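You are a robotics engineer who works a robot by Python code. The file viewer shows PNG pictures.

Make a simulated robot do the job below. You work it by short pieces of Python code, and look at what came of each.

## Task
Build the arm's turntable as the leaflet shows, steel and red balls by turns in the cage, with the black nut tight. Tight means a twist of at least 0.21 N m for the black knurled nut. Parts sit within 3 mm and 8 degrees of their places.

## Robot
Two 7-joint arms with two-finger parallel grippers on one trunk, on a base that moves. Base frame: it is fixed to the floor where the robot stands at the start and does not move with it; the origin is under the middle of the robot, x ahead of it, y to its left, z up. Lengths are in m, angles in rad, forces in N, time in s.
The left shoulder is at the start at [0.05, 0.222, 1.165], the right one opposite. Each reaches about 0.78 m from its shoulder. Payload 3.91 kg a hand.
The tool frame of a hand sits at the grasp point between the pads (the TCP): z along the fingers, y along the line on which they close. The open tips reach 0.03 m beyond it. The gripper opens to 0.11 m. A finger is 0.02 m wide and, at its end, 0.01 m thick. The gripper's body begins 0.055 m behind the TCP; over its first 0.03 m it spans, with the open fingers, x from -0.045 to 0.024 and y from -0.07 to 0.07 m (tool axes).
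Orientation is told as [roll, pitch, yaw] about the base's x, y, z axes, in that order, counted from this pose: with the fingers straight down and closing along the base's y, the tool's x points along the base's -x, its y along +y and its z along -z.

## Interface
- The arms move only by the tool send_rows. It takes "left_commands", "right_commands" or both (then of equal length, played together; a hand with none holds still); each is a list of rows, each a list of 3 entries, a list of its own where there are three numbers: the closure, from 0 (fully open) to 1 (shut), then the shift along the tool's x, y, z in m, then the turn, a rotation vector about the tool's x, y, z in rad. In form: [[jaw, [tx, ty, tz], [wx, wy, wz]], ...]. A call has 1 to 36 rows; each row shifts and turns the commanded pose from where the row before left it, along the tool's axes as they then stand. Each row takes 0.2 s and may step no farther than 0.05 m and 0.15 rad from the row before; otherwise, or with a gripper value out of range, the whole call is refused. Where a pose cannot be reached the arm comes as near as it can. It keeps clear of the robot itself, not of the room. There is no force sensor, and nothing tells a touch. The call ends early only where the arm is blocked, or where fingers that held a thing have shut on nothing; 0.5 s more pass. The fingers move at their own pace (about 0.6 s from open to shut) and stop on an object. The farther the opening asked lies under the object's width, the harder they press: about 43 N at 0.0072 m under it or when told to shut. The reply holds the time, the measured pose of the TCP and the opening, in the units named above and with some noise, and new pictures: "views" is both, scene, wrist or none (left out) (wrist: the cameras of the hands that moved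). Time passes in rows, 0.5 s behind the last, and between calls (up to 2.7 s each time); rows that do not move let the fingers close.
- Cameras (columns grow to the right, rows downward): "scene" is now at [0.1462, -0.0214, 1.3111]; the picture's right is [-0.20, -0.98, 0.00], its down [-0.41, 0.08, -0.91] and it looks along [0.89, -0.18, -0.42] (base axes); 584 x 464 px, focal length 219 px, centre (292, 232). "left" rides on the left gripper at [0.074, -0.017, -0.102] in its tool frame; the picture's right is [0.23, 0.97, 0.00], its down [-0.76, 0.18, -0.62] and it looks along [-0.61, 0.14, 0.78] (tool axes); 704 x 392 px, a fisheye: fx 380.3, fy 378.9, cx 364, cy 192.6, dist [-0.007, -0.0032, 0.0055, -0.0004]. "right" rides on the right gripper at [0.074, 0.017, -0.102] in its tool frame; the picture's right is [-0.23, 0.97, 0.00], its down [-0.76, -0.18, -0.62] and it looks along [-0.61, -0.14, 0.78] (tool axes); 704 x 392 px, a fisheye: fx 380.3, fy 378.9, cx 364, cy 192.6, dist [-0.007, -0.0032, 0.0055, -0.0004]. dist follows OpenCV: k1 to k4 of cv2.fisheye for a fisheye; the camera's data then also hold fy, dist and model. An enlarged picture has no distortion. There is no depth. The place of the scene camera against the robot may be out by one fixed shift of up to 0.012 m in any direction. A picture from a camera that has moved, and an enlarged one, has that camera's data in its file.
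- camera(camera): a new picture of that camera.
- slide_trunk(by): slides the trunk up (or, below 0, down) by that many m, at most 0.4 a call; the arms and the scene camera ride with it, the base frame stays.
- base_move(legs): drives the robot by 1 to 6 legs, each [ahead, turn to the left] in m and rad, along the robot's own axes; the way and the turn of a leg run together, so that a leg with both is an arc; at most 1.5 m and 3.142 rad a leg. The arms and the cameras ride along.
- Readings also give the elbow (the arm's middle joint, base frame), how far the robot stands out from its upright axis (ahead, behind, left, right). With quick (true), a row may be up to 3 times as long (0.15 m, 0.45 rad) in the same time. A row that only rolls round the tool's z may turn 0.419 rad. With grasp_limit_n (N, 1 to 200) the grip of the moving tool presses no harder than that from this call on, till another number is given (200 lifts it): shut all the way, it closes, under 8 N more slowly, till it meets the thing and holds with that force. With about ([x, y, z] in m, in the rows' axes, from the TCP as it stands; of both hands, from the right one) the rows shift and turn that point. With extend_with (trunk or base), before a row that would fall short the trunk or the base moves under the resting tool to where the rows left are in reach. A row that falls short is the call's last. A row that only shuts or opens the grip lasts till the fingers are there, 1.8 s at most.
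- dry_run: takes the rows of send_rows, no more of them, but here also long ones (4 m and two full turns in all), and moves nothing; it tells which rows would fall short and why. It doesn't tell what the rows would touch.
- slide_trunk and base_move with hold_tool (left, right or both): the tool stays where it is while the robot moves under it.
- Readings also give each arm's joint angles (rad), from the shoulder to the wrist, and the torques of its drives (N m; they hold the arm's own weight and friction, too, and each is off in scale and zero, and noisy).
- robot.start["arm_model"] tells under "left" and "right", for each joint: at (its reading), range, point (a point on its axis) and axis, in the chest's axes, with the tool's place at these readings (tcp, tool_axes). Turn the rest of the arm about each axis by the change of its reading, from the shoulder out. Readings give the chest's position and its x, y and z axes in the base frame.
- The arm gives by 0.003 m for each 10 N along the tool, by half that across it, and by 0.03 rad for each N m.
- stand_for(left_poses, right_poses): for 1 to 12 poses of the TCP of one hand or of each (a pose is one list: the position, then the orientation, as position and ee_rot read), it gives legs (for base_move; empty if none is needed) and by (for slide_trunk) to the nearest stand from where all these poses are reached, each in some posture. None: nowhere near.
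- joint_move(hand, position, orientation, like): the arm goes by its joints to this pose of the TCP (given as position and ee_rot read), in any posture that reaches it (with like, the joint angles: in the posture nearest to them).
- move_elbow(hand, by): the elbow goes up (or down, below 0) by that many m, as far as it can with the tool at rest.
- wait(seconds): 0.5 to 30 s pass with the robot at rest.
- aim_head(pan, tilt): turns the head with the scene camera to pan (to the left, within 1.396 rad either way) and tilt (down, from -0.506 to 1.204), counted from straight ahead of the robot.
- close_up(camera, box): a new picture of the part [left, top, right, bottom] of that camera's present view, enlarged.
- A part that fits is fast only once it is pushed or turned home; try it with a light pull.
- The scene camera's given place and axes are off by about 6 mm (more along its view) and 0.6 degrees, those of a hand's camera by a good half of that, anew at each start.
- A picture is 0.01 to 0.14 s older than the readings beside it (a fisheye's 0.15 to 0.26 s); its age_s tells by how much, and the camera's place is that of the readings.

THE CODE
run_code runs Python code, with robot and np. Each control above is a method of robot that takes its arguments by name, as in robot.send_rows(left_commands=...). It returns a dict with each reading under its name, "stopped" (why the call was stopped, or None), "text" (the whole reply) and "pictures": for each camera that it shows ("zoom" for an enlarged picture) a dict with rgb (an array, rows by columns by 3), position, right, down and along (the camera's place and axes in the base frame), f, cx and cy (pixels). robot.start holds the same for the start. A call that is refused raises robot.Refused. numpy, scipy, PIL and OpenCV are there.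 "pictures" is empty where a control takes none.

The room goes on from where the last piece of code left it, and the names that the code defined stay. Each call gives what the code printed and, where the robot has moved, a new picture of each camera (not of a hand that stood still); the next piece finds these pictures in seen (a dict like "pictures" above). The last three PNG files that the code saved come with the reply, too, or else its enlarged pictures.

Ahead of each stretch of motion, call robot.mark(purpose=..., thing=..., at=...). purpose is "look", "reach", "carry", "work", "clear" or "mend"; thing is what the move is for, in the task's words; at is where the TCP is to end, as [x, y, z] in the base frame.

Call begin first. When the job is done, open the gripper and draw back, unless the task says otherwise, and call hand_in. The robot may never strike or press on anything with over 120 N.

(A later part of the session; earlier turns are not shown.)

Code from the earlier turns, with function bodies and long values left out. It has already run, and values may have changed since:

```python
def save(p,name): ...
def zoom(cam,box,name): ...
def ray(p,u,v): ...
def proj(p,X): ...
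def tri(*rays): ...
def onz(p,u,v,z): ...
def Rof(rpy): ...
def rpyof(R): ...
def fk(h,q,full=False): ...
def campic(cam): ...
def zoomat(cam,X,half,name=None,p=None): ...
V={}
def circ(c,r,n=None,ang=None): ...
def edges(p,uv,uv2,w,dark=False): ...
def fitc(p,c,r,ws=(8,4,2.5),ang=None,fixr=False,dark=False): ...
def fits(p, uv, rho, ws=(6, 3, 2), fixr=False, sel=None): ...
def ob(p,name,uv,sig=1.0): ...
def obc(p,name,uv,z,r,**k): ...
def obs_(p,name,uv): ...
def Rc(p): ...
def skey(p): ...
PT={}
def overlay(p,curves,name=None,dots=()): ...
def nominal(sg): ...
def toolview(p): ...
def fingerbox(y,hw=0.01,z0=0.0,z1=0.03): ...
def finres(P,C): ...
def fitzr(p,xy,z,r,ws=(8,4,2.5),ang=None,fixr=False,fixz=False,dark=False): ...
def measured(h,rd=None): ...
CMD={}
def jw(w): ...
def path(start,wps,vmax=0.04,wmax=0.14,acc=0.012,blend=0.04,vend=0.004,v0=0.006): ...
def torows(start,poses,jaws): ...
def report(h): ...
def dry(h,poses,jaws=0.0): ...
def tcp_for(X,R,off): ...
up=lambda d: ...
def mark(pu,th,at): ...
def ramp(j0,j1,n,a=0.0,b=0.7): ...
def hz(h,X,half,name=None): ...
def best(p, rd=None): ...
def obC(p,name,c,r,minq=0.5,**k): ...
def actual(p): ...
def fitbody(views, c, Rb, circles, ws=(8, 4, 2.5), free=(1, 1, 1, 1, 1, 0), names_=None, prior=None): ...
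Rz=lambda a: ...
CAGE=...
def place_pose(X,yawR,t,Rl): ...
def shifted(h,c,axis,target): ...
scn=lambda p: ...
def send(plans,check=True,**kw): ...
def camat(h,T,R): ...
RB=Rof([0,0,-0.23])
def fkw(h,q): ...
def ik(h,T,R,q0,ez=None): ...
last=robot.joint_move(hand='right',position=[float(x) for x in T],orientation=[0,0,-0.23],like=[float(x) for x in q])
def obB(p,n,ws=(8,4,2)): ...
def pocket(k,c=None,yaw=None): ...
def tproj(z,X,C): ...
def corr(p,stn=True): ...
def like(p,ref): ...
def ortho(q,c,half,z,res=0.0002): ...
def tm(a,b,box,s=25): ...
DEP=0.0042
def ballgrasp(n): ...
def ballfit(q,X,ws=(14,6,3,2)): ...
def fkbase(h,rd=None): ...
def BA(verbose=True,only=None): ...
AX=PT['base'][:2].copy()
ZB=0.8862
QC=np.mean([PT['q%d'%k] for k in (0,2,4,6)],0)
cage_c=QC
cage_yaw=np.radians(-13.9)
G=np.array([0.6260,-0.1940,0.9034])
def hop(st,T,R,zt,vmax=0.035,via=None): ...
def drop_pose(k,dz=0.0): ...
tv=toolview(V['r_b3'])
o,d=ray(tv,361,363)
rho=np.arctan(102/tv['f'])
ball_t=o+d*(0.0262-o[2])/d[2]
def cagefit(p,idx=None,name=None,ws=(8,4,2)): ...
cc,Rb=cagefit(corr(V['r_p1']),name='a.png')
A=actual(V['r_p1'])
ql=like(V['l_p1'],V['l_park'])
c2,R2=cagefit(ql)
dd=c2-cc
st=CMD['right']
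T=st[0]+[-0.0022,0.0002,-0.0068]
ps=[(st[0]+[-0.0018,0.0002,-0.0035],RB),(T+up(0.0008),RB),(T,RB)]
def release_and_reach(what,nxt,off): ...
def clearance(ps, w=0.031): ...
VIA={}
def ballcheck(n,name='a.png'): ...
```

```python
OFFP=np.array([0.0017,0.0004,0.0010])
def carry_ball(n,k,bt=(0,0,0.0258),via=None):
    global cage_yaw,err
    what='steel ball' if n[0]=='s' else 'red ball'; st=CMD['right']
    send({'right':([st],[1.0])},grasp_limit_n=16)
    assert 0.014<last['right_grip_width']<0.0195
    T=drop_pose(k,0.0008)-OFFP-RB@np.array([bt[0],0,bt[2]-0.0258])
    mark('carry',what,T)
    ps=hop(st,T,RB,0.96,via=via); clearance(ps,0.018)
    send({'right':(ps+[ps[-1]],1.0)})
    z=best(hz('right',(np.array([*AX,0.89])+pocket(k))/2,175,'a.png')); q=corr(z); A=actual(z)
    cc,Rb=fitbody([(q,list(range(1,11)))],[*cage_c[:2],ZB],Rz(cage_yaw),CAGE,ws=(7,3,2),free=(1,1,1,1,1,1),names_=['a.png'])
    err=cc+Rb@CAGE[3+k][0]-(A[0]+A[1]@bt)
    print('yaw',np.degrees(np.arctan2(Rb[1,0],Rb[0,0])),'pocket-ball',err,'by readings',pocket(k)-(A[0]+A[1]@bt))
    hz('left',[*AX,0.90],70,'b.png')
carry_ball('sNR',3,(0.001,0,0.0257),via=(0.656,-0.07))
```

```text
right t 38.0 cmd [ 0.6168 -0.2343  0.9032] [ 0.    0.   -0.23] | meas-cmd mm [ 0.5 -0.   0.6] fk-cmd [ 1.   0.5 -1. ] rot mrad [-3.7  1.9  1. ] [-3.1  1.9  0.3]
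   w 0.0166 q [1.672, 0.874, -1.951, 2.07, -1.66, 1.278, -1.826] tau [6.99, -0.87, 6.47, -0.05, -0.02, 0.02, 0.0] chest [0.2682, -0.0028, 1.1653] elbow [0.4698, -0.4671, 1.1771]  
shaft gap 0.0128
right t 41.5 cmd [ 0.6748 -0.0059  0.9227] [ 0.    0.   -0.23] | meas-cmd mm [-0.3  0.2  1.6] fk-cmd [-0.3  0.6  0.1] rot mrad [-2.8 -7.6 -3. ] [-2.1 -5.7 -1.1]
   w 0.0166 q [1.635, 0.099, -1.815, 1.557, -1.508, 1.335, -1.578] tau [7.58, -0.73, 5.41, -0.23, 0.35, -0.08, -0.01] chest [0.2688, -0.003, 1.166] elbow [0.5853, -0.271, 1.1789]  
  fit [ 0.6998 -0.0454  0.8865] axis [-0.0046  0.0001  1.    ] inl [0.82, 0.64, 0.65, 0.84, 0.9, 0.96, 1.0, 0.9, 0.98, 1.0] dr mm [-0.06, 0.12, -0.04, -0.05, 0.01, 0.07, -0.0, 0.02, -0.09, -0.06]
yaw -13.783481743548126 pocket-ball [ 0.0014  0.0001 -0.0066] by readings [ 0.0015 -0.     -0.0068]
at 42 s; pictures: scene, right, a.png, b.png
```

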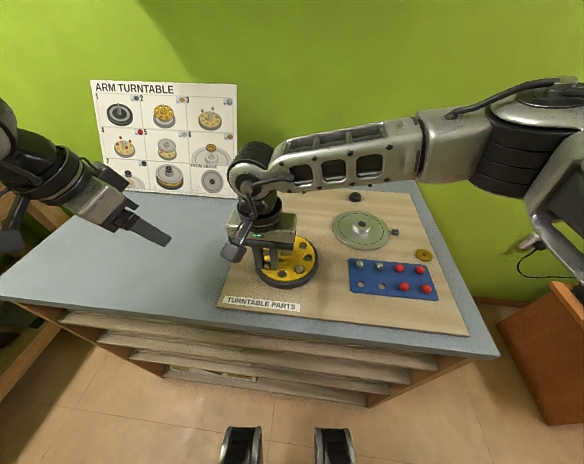

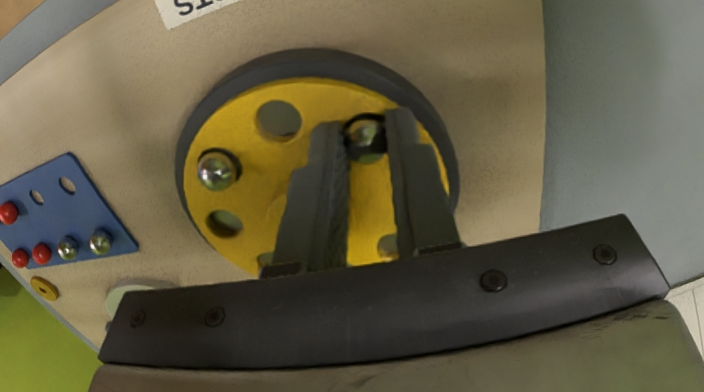

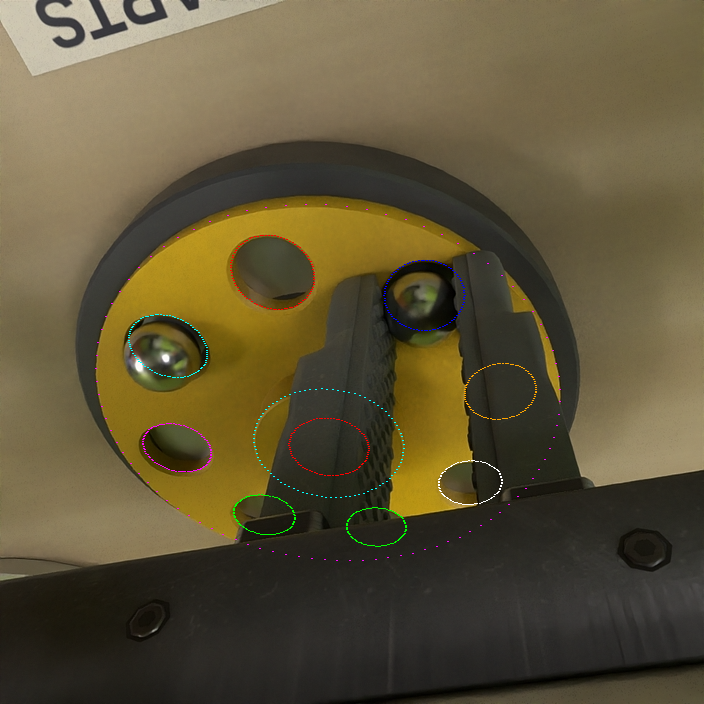

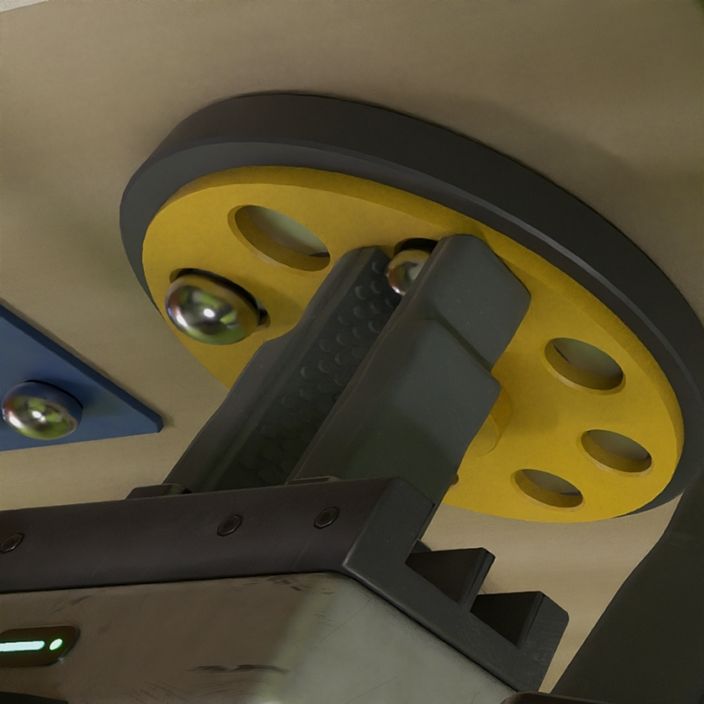

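```python
OFFP=np.array([0.0008,0.0004,0.0010])
def settle_ball():
    d=err+up(0.0060); d[2]=min(d[2],0)
    if np.linalg.norm(d)>0.0011:
        assert np.linalg.norm(d)<0.004
        T=CMD['right'][0]+d*0.9; send({'right':([(T,RB)],1.0)})
settle_ball()
VIA['out']=(0.660,-0.065)
release_and_reach('steel ball','sFR',np.array([-0.0005,0,-0.0006]))
z=ballcheck('sFR'); b=hz('left',[*AX,0.90],70,'b.png')
```

```text
right t 41.8 cmd [ 0.6761 -0.0058  0.9222] [ 0.    0.   -0.23] | meas-cmd mm [-1.6  0.1  2.1] fk-cmd [-1.3  0.4  0.7] rot mrad [-1.4 -5.8 -2. ] [-1.6 -4.3 -1.6]
   w 0.0166 q [1.635, 0.099, -1.815, 1.555, -1.506, 1.335, -1.58] tau [7.38, -0.62, 5.76, -1.26, -0.26, -0.05, -0.09] chest [0.2687, -0.003, 1.166] elbow [0.5853, -0.271, 1.1789]  
right t 42.4 cmd [ 0.6761 -0.0058  0.9222] [ 0.    0.   -0.23] | meas-cmd mm [-0.4  2.3  2.4] fk-cmd [0.3 1.  1.1] rot mrad [-0.9 -3.9 -2. ] [-1.2 -3.5 -4.6]
   w 0.0245 q [1.634, 0.096, -1.813, 1.546, -1.504, 1.337, -1.583] tau [7.95, 0.14, 4.93, -0.77, -0.12, 0.15, 0.0] chest [0.2688, -0.0029, 1.166] elbow [0.5881, -0.2727, 1.1785]  
shaft gap 0.0097
right t 45.8 cmd [ 0.6604 -0.2443  0.9033] [ 0.    0.   -0.23] | meas-cmd mm [0.9 0.9 1.7] fk-cmd [-0.2  0.1  0.1] rot mrad [ 0.7  2.9 -2. ] [ 0.1  2.1 -2. ]
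   w 0.0315 q [1.651, 0.824, -1.913, 1.892, -1.607, 1.286, -1.957] tau [7.96, -1.21, 7.15, -0.5, 0.07, 0.13, -0.03] chest [0.269, -0.003, 1.1656] elbow [0.4863, -0.4587, 1.1713]  
ball in tool by readings [ 0.0001 -0.0006  0.0261]
at 46 s; pictures: scene, right, a.png, b.png
```

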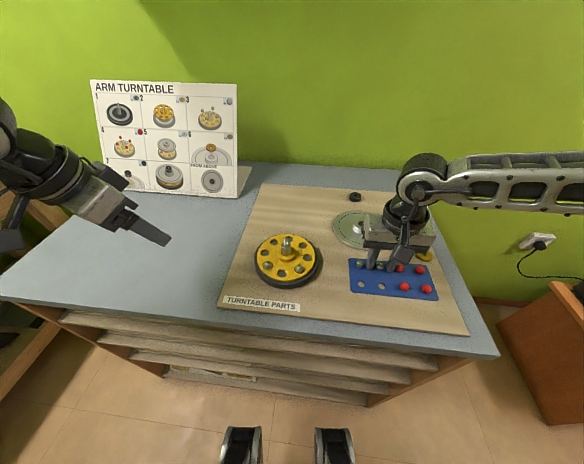

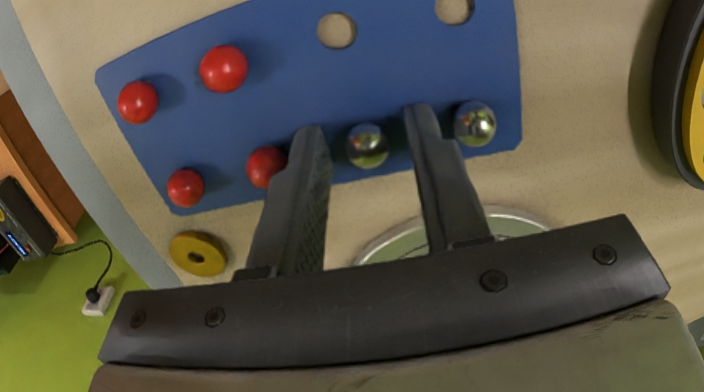

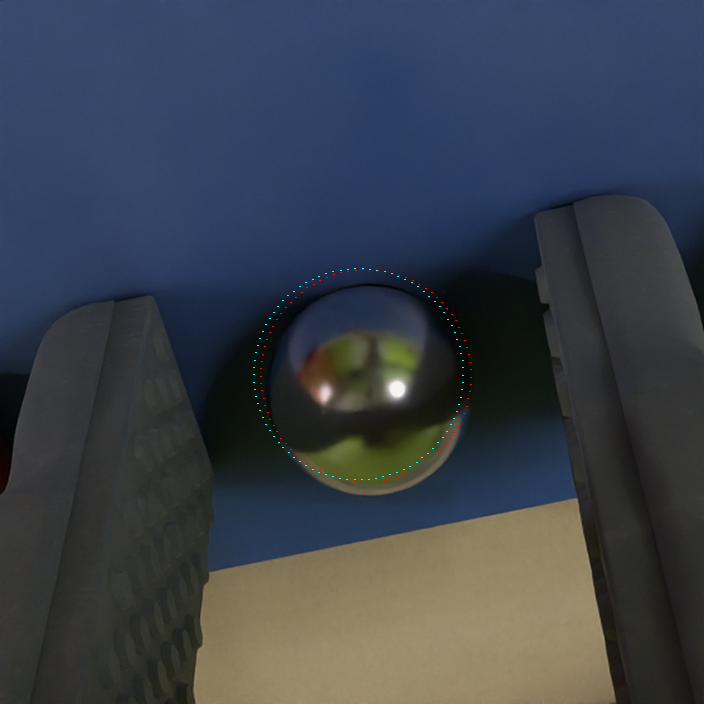

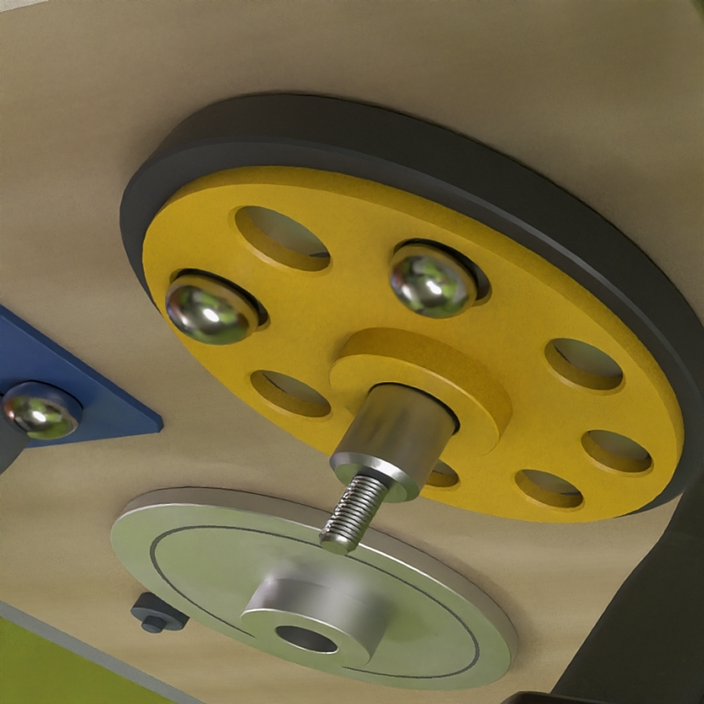

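```python
carry_ball('sFR',1,(-0.0012,0,0.0256),via=(0.738,-0.095))
```

```text
right t 47.5 cmd [ 0.6604 -0.2443  0.9033] [ 0.    0.   -0.23] | meas-cmd mm [1.  0.9 1.7] fk-cmd [-0.2  0.1  0.1] rot mrad [ 0.7  2.9 -2. ] [ 0.1  2.1 -2. ]
   w 0.0166 q [1.651, 0.824, -1.913, 1.892, -1.607, 1.286, -1.957] tau [7.69, -0.64, 6.86, -0.26, -0.02, 0.04, -0.01] chest [0.269, -0.003, 1.1656] elbow [0.4863, -0.4587, 1.1713]  
shaft gap 0.0123
right t 50.9 cmd [ 0.7381 -0.0214  0.9226] [ 0.    0.   -0.23] | meas-cmd mm [-1.3  1.6  1.5] fk-cmd [-0.9  1.2  0.2] rot mrad [-0.2 -5.1 -2. ] [-0.1 -0.9 -1.7]
   w 0.0166 q [1.616, 0.059, -1.817, 1.278, -1.456, 1.351, -1.82] tau [8.01, -0.85, 4.87, -0.88, 0.1, -0.11, -0.02] chest [0.2684, -0.003, 1.1661] elbow [0.5891, -0.2598, 1.1734]  
  fit [ 0.6997 -0.045   0.8865] axis [-0.0031  0.0022  1.    ] inl [1.0, 0.64, 0.8, 0.68, 1.0, 1.0, 1.0, 0.96, 0.98, 0.97] dr mm [0.02, 0.17, -0.1, 0.11, -0.07, -0.04, -0.03, -0.02, 0.01, -0.07]
yaw -13.963333057427272 pocket-ball [ 0.0016 -0.0006 -0.0069] by readings [ 0.0017 -0.0011 -0.0072]
at 51 s; pictures: scene, right, a.png, b.png
```

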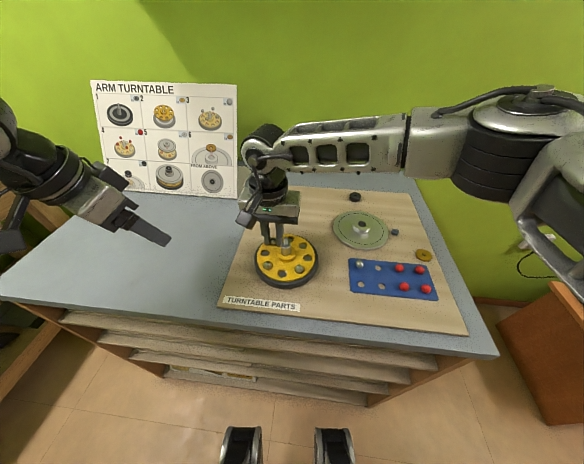

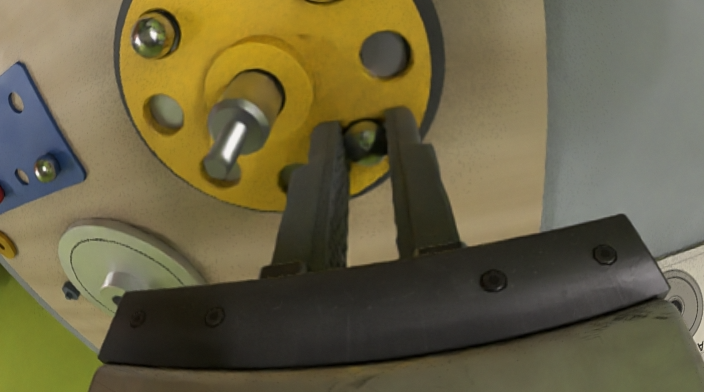

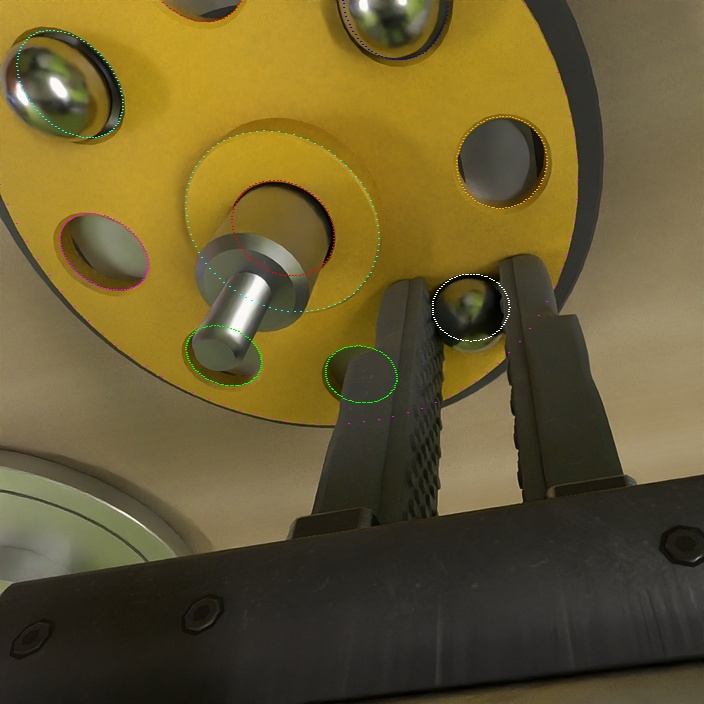

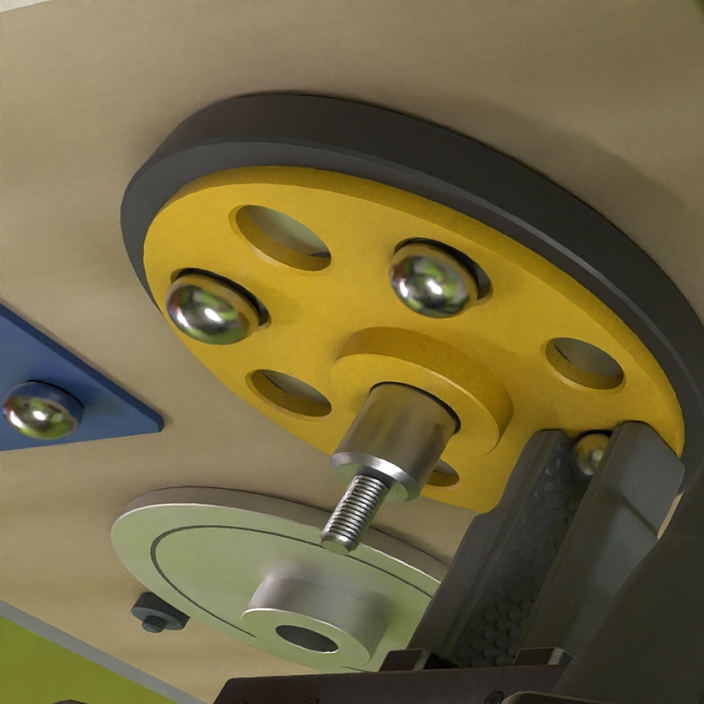

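```python
OFFP=np.array([0.0002,0.0006,0.0013])
VIA['out']=(0.742,-0.095)
release_and_reach('steel ball','sFL',np.array([0.0003,0,-0.0006]))
z=ballcheck('sFL'); b=hz('left',[*AX,0.90],70,'b.png')
```

```text
right t 52.2 cmd [ 0.7381 -0.0214  0.9226] [ 0.    0.   -0.23] | meas-cmd mm [-0.3  2.7  0.4] fk-cmd [-0.7  2.1  0.3] rot mrad [-0.2 -5.1 -2. ] [-0.7 -2.3 -1.4]
   w 0.0238 q [1.616, 0.056, -1.817, 1.276, -1.457, 1.351, -1.819] tau [7.63, 0.75, 4.02, -0.49, -0.04, 0.12, 0.01] chest [0.2685, -0.0029, 1.1659] elbow [0.5891, -0.2598, 1.1734]  
shaft gap 0.011
right t 55.1 cmd [ 0.6703 -0.2033  0.9032] [ 0.    0.   -0.23] | meas-cmd mm [1.  0.  0.1] fk-cmd [ 0.3 -1.1 -0.3] rot mrad [ 2.9 -0.7 -2. ] [ 1.2  0.1 -1.3]
   w 0.0296 q [1.646, 0.695, -1.906, 1.845, -1.592, 1.278, -1.878] tau [7.98, 0.2, 6.64, 0.07, -0.17, -0.04, 0.04] chest [0.269, -0.0029, 1.166] elbow [0.5135, -0.4342, 1.178]  
ball in tool by readings [0.0012 0.0004 0.0256]
at 55 s; pictures: scene, right, a.png, b.png
```

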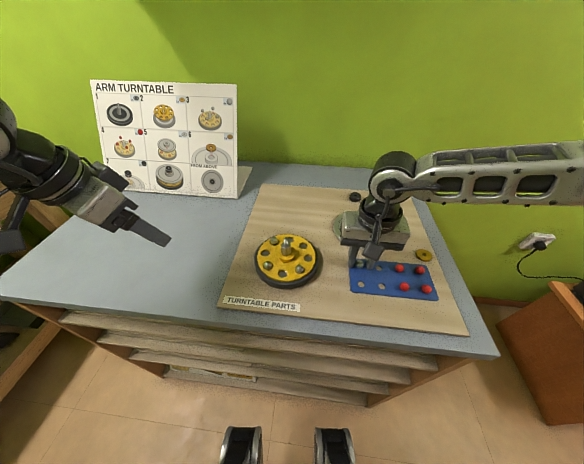

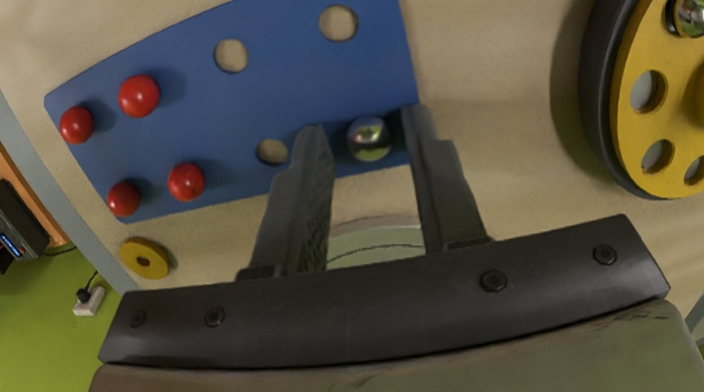

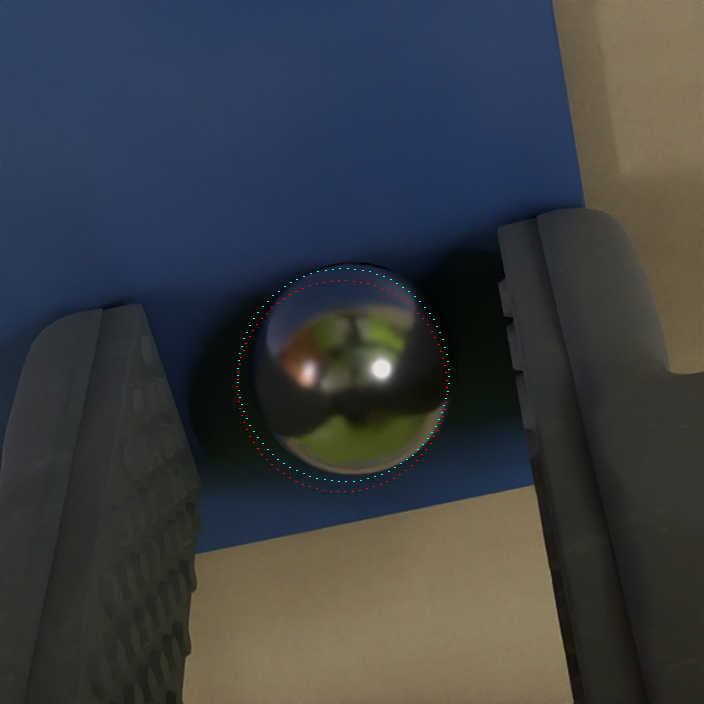

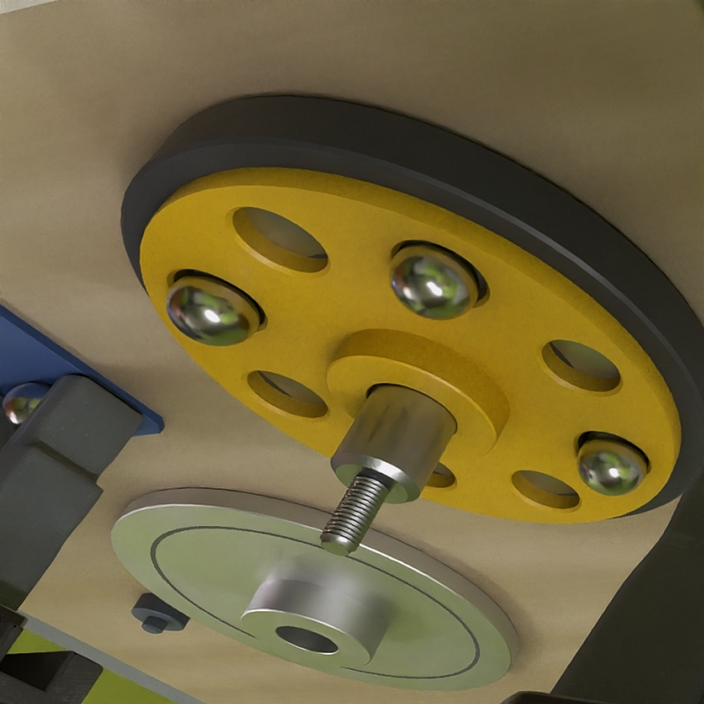

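```python
cage_c=np.array([0.6995,-0.0457,ZB])
carry_ball('sFL',7,(0.0016,0,0.0258))
```

```text
right t 56.8 cmd [ 0.6703 -0.2033  0.9032] [ 0.    0.   -0.23] | meas-cmd mm [ 0.8  0.  -0. ] fk-cmd [ 0.7 -1.2 -0.3] rot mrad [ 2.9 -0.7 -2. ] [ 2.5 -1.8 -2. ]
   w 0.0167 q [1.646, 0.696, -1.906, 1.845, -1.593, 1.276, -1.878] tau [8.2, -0.38, 6.84, -0.42, -0.02, 0.07, 0.0] chest [0.269, -0.0029, 1.166] elbow [0.5135, -0.4342, 1.178]  
shaft gap 0.0151
right t 59.8 cmd [ 0.7251 -0.0869  0.9225] [ 0.    0.   -0.23] | meas-cmd mm [-0.5 -0.1  1.2] fk-cmd [-0.7  0.8  1.2] rot mrad [ 2.9 -0.7 -2. ] [ 3.8 -0.6 -1.4]
   w 0.0167 q [1.635, 0.281, -1.827, 1.491, -1.487, 1.335, -1.829] tau [9.51, 0.04, 6.88, -0.77, -0.08, -0.01, 0.01] chest [0.269, -0.003, 1.1661] elbow [0.5755, -0.3252, 1.1775]  
  fit [ 0.6996 -0.0458  0.8867] axis [-0.0014 -0.0056  1.    ] inl [0.97, 0.62, 0.93, 0.79, 1.0, 1.0, 1.0, 0.97] dr mm [0.03, 0.17, -0.09, 0.02, -0.07, -0.03, -0.06, 0.01]
yaw -13.978874041046515 pocket-ball [ 0.0004 -0.0007 -0.0066] by readings [ 0.0003 -0.0005 -0.0069]
at 60 s; pictures: scene, right, a.png, b.png
```

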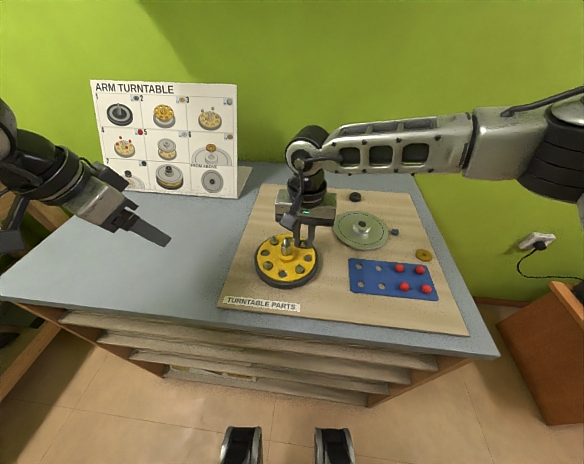

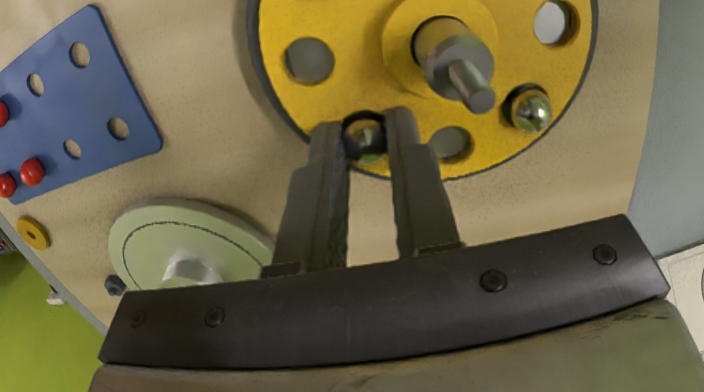

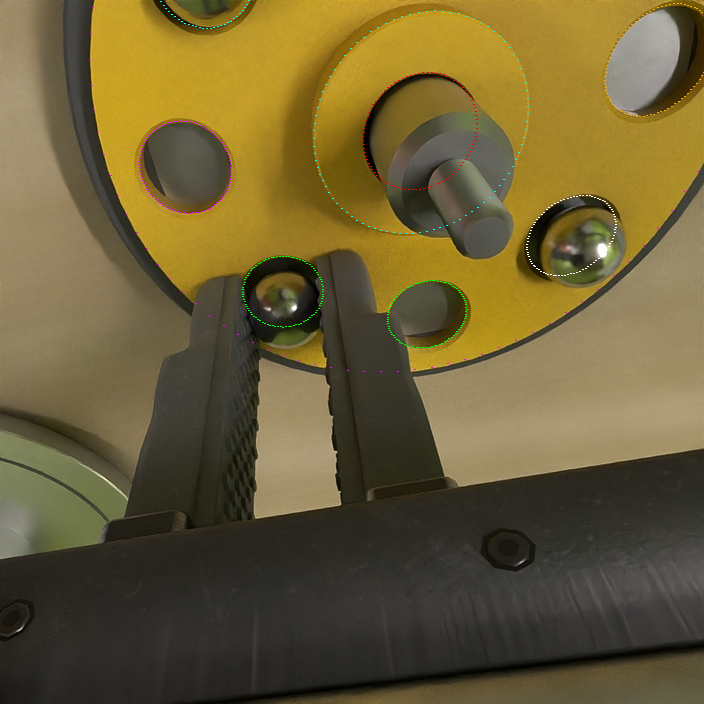

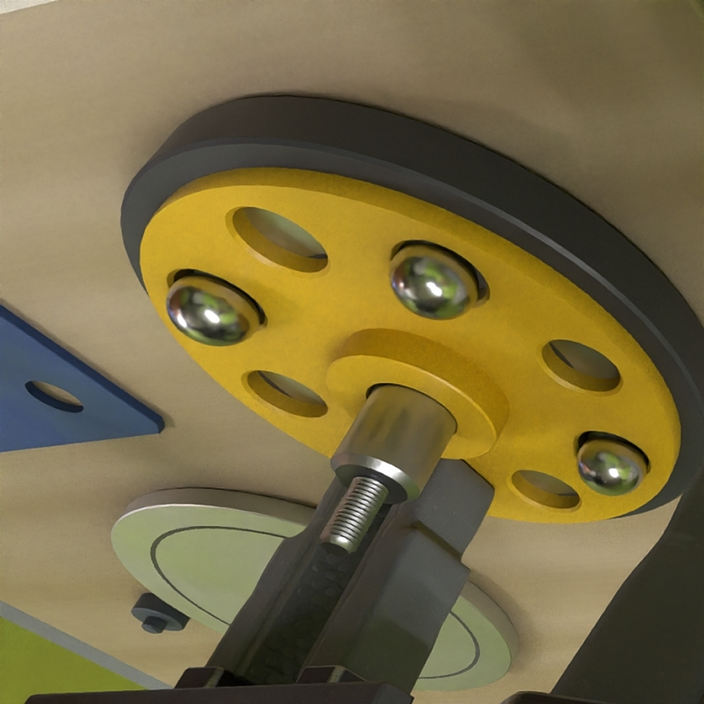

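```python
VIA['out']=None
release_and_reach('steel ball','rFL',np.array([-0.0003,0,-0.0005]))
def redcheck(n):
    z=ballcheck(n); q=corr(z); A=actual(z); X,uu,qq=ballfit(q,PT[n],ws=(22,8,3,2)); bt=A[1].T@(onz(q,*uu,PT[n][2])-A[0]); print('by size',A[1].T@(X-A[0]),qq,'by height',bt); return np.array([bt[0],0,bt[2]])
bt=redcheck('rFL'); b=hz('left',[*AX,0.90],70,'b.png')
```

```text
right t 60.9 cmd [ 0.7251 -0.0869  0.9225] [ 0.    0.   -0.23] | meas-cmd mm [-0.5  0.   1.2] fk-cmd [-0.6  0.9  1.2] rot mrad [ 2.9 -0.7 -2. ] [ 1.8 -0.1 -1.4]
   w 0.0248 q [1.635, 0.279, -1.827, 1.489, -1.487, 1.337, -1.829] tau [9.3, -0.69, 6.89, -0.79, 0.05, 0.08, 0.03] chest [0.269, -0.003, 1.1661] elbow [0.5758, -0.3234, 1.18]  
shaft gap 0.0134
right t 63.9 cmd [ 0.6515 -0.2854  0.9033] [ 0.    0.   -0.23] | meas-cmd mm [-0.   0.1  1.3] fk-cmd [ 0.1 -0.   0. ] rot mrad [ 1.2  0.7 -0. ] [ 1.1  0.3 -2.8]
   w 0.0316 q [1.667, 0.948, -1.934, 1.913, -1.613, 1.283, -2.059] tau [7.23, -1.23, 7.06, -0.72, 0.0, 0.06, -0.07] chest [0.269, -0.003, 1.1665] elbow [0.4551, -0.481, 1.1765]  
ball in tool by readings [-0.0005 -0.0003  0.0258]
by size [-0.0012 -0.0004  0.0295] 0.9746835443037974 by height [0.0009 0.     0.0258]
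at 64 s; pictures: scene, right, a.png, b.png
```

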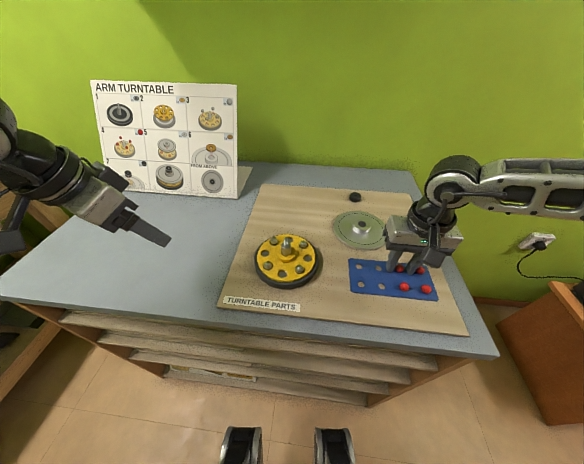

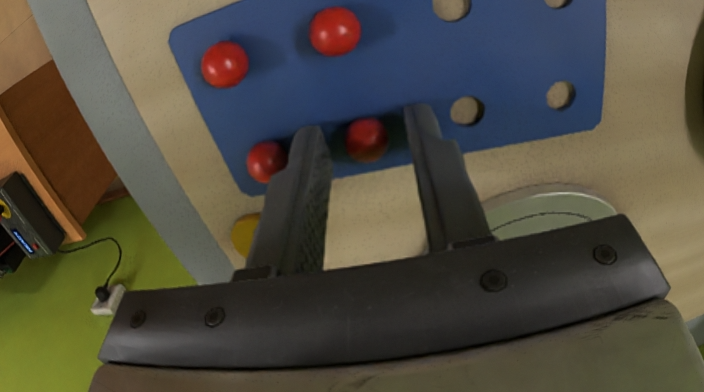

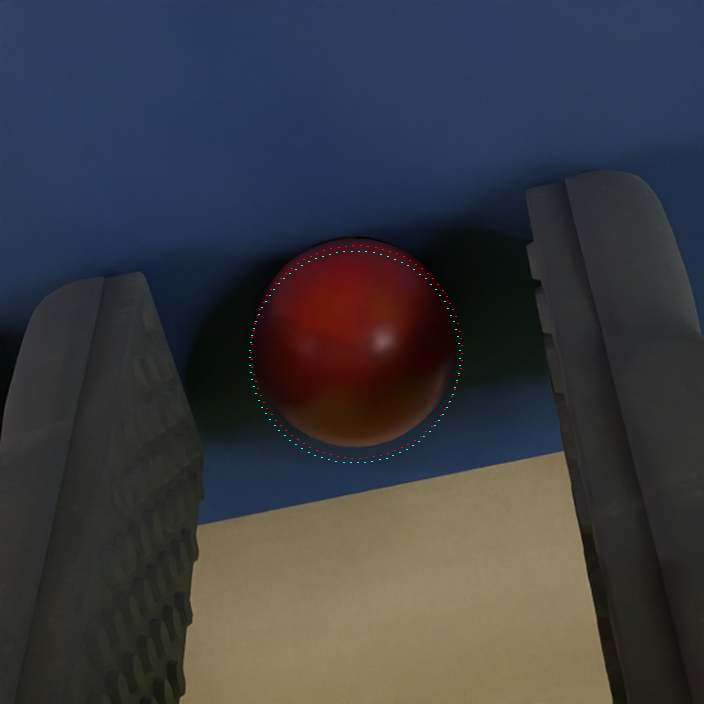

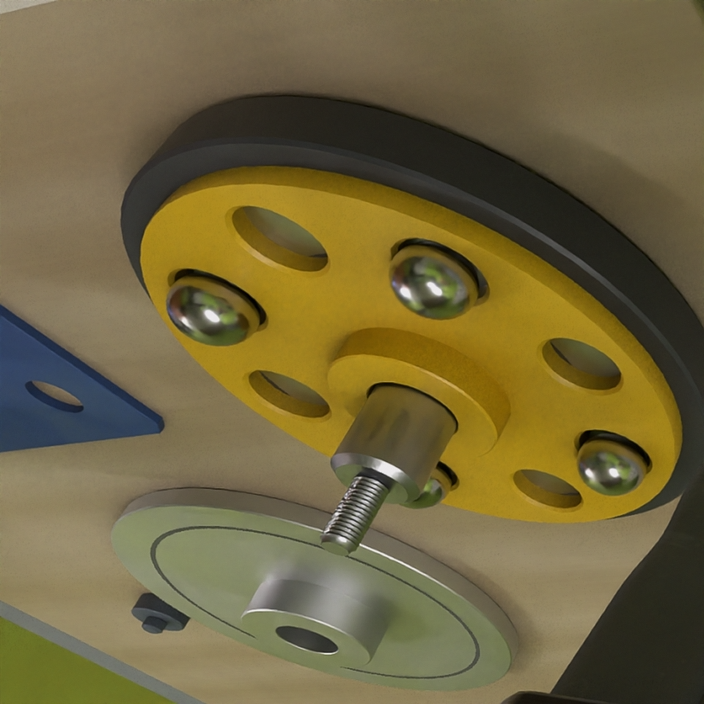

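```python
_hop=hop
ZT={'z':None}
def hop(st,T,R,zt,vmax=0.035,via=None):
    if ZT['z'] is None: return _hop(st,T,R,zt,vmax,via)
    z=ZT['z']; near=lambda p:np.linalg.norm(p[:2]-AX)<0.08
    za,zb=(z if near(st[0]) else zt),(z if near(T) else zt)
    return path(st,[(np.array([*st[0][:2],za]),st[1]),(np.array([*T[:2],zb]),R),(T,R)],blend=[0.026,0.026],vmax=vmax,acc=0.007,vend=0.002,v0=0.005)
ZT['z']=1.012
carry_ball('rFL',2,(0.0005,0,0.0262))
```

```text
right t 65.6 cmd [ 0.6515 -0.2854  0.9033] [ 0.    0.   -0.23] | meas-cmd mm [0.3 0.1 1.5] fk-cmd [-0.1  0.4  0. ] rot mrad [ 1.2  0.7 -0. ] [-0.6  1.7 -0.8]
   w 0.0164 q [1.667, 0.946, -1.934, 1.913, -1.613, 1.285, -2.059] tau [7.49, -0.84, 6.9, -0.25, -0.01, 0.04, 0.0] chest [0.269, -0.003, 1.1665] elbow [0.4551, -0.481, 1.1765]  
shaft gap 0.0127
right t 70.1 cmd [ 0.7111 -0.0008  0.9229] [ 0.    0.   -0.23] | meas-cmd mm [-1.5  0.7  0.4] fk-cmd [-0.9  0.1  0.7] rot mrad [ 2.2 -3.6  0. ] [-0.4 -1.8 -0.8]
   w 0.0164 q [1.644, 0.037, -1.84, 1.372, -1.445, 1.325, -1.712] tau [8.57, -0.3, 5.86, -1.33, -0.05, 0.04, -0.03] chest [0.2689, -0.0029, 1.1657] elbow [0.5894, -0.2529, 1.1836]  
  fit [ 0.6989 -0.0458  0.8863] axis [-0.0042 -0.0012  1.    ] inl [0.95, 0.68, 0.84, 0.74, 0.95, 0.97, 1.0, 0.96, 0.99, 0.58] dr mm [0.09, 0.11, 0.02, 0.05, -0.03, -0.08, -0.03, 0.01, -0.07, 0.02]
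yaw -13.74260190428357 pocket-ball [ 0.0007  0.     -0.006 ] by readings [ 0.0015  0.0001 -0.0061]
at 70 s; pictures: scene, right, a.png, b.png
```

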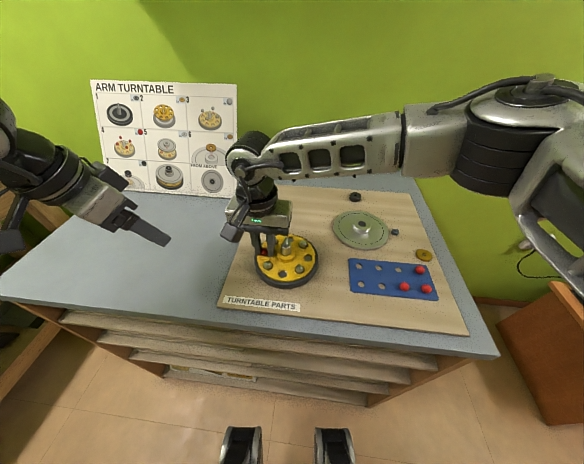

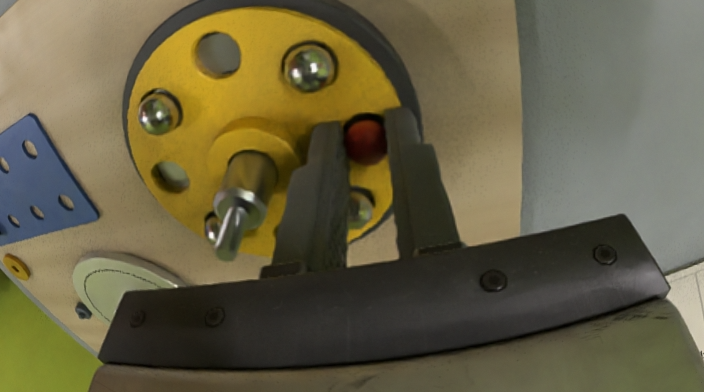

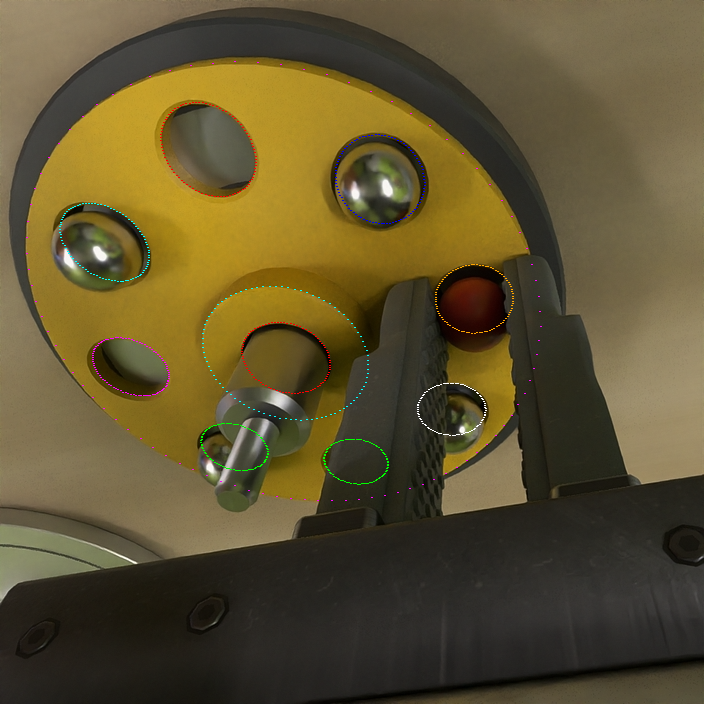

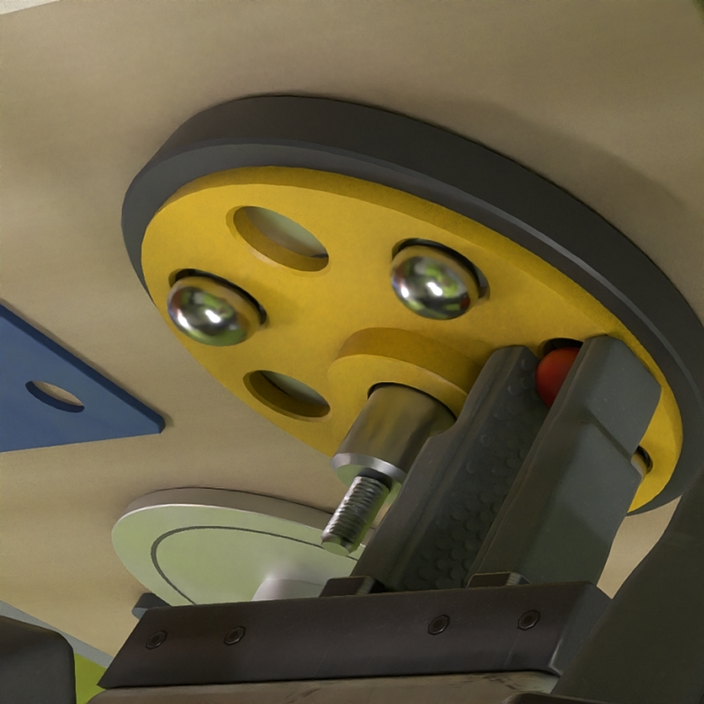

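```python
release_and_reach('red ball','rNL',np.array([-0.0003,0,-0.0007])); ZT['z']=None
bt=redcheck('rNL'); b=hz('left',[*AX,0.90],70,'b.png')
```

```text
right t 70.7 cmd [ 0.7111 -0.0008  0.9229] [ 0.    0.   -0.23] | meas-cmd mm [-1.6  0.7  0.4] fk-cmd [-0.9  0.1  0.7] rot mrad [ 2.2 -3.6  0. ] [-0.4 -1.8 -0.8]
   w 0.0247 q [1.644, 0.037, -1.84, 1.372, -1.445, 1.325, -1.712] tau [8.76, 1.3, 5.47, -0.87, -0.16, 0.27, 0.0] chest [0.2689, -0.0028, 1.1657] elbow [0.5894, -0.2529, 1.1836]  
shaft gap 0.006
right t 74.7 cmd [ 0.6077 -0.2756  0.9031] [ 0.    0.   -0.23] | meas-cmd mm [-0.6 -0.8 -0.3] fk-cmd [-0.3 -1.3 -0.2] rot mrad [ 3.2 -3.8  0. ] [ 3.  -2.1 -1.8]
   w 0.0298 q [1.705, 1.026, -1.991, 2.101, -1.667, 1.269, -1.946] tau [6.2, -1.62, 6.23, 0.27, -0.13, -0.01, 0.04] chest [0.2675, -0.0026, 1.1643] elbow [0.4361, -0.4907, 1.1788]  
ball in tool by readings [-0.0004  0.0007  0.0252]
by size [-0.0014  0.0004  0.0274] 0.9871794871794872 by height [-0.0002  0.0006  0.0252]
at 75 s; pictures: scene, right, a.png, b.png
```

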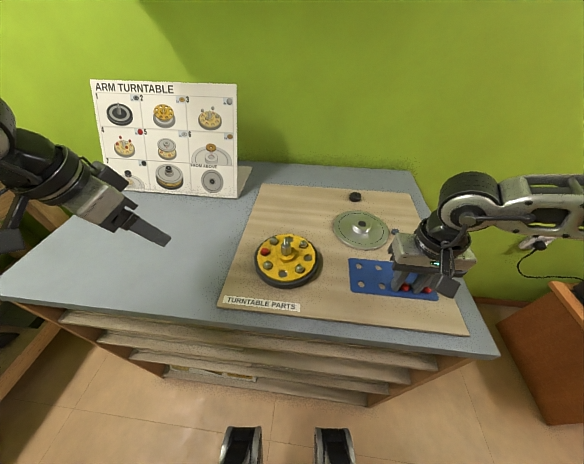

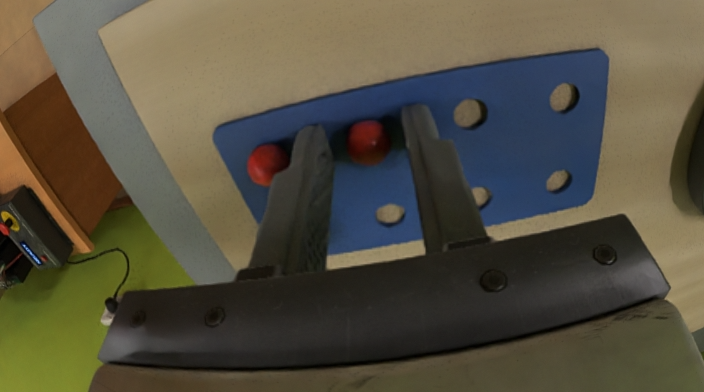

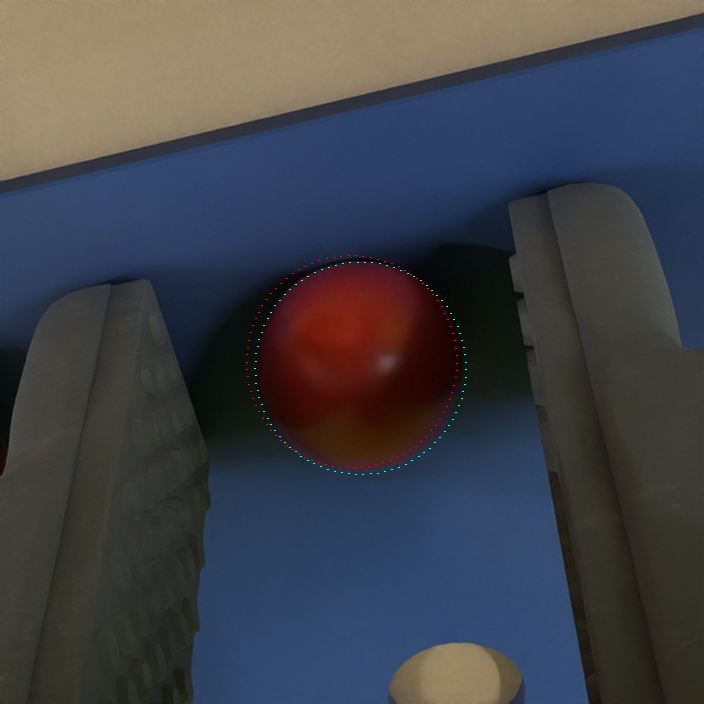

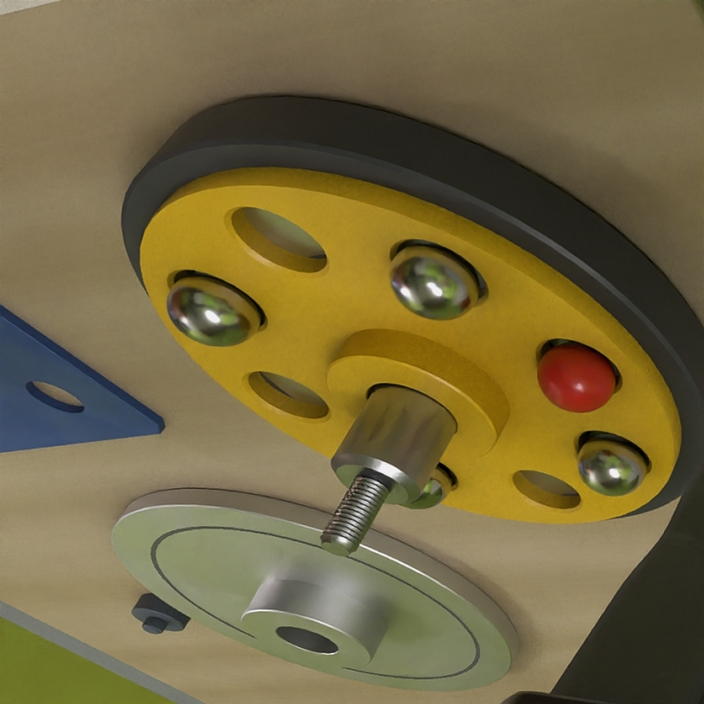

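```python
OFFP=np.array([0.0001,0.0006,0.0010])
carry_ball('rNL',4,bt)
```

```text
right t 76.2 cmd [ 0.6077 -0.2756  0.9031] [ 0.    0.   -0.23] | meas-cmd mm [-0.6 -0.7 -0.3] fk-cmd [-0.8 -0.7  0.1] rot mrad [ 2.2 -3.6  0. ] [ 2.1 -1.5 -0.8]
   w 0.0166 q [1.705, 1.025, -1.99, 2.103, -1.667, 1.271, -1.944] tau [6.54, -1.03, 6.33, 0.09, 0.01, 0.02, -0.01] chest [0.2676, -0.0027, 1.1643] elbow [0.4361, -0.4907, 1.1788]  
shaft gap 0.0253
right t 79.9 cmd [ 0.6536 -0.035   0.9222] [ 0.    0.   -0.23] | meas-cmd mm [-0.2 -0.3  1.2] fk-cmd [-0.9 -0.5  0.5] rot mrad [ 0.3 -3.1  0. ] [-1.4 -1.3  0.8]
   w 0.0166 q [1.665, 0.209, -1.845, 1.721, -1.517, 1.307, -1.531] tau [7.39, -0.11, 5.43, -0.8, -0.09, -0.13, 0.01] chest [0.2681, -0.0029, 1.1651] elbow [0.5825, -0.3034, 1.1885]  
  fit [ 0.699  -0.0463  0.8866] axis [-0.0006 -0.0006  1.    ] inl [0.79, 0.97, 0.82, 0.89, 0.93, 0.94, 0.94, 0.84, 0.75] dr mm [0.0, -0.05, 0.03, 0.05, 0.02, 0.05, -0.06, -0.05, -0.01]
yaw -13.822419617624876 pocket-ball [ 0.0002  0.0007 -0.0067] by readings [ 0.0007  0.0014 -0.0071]
at 80 s; pictures: scene, right, a.png, b.png
```

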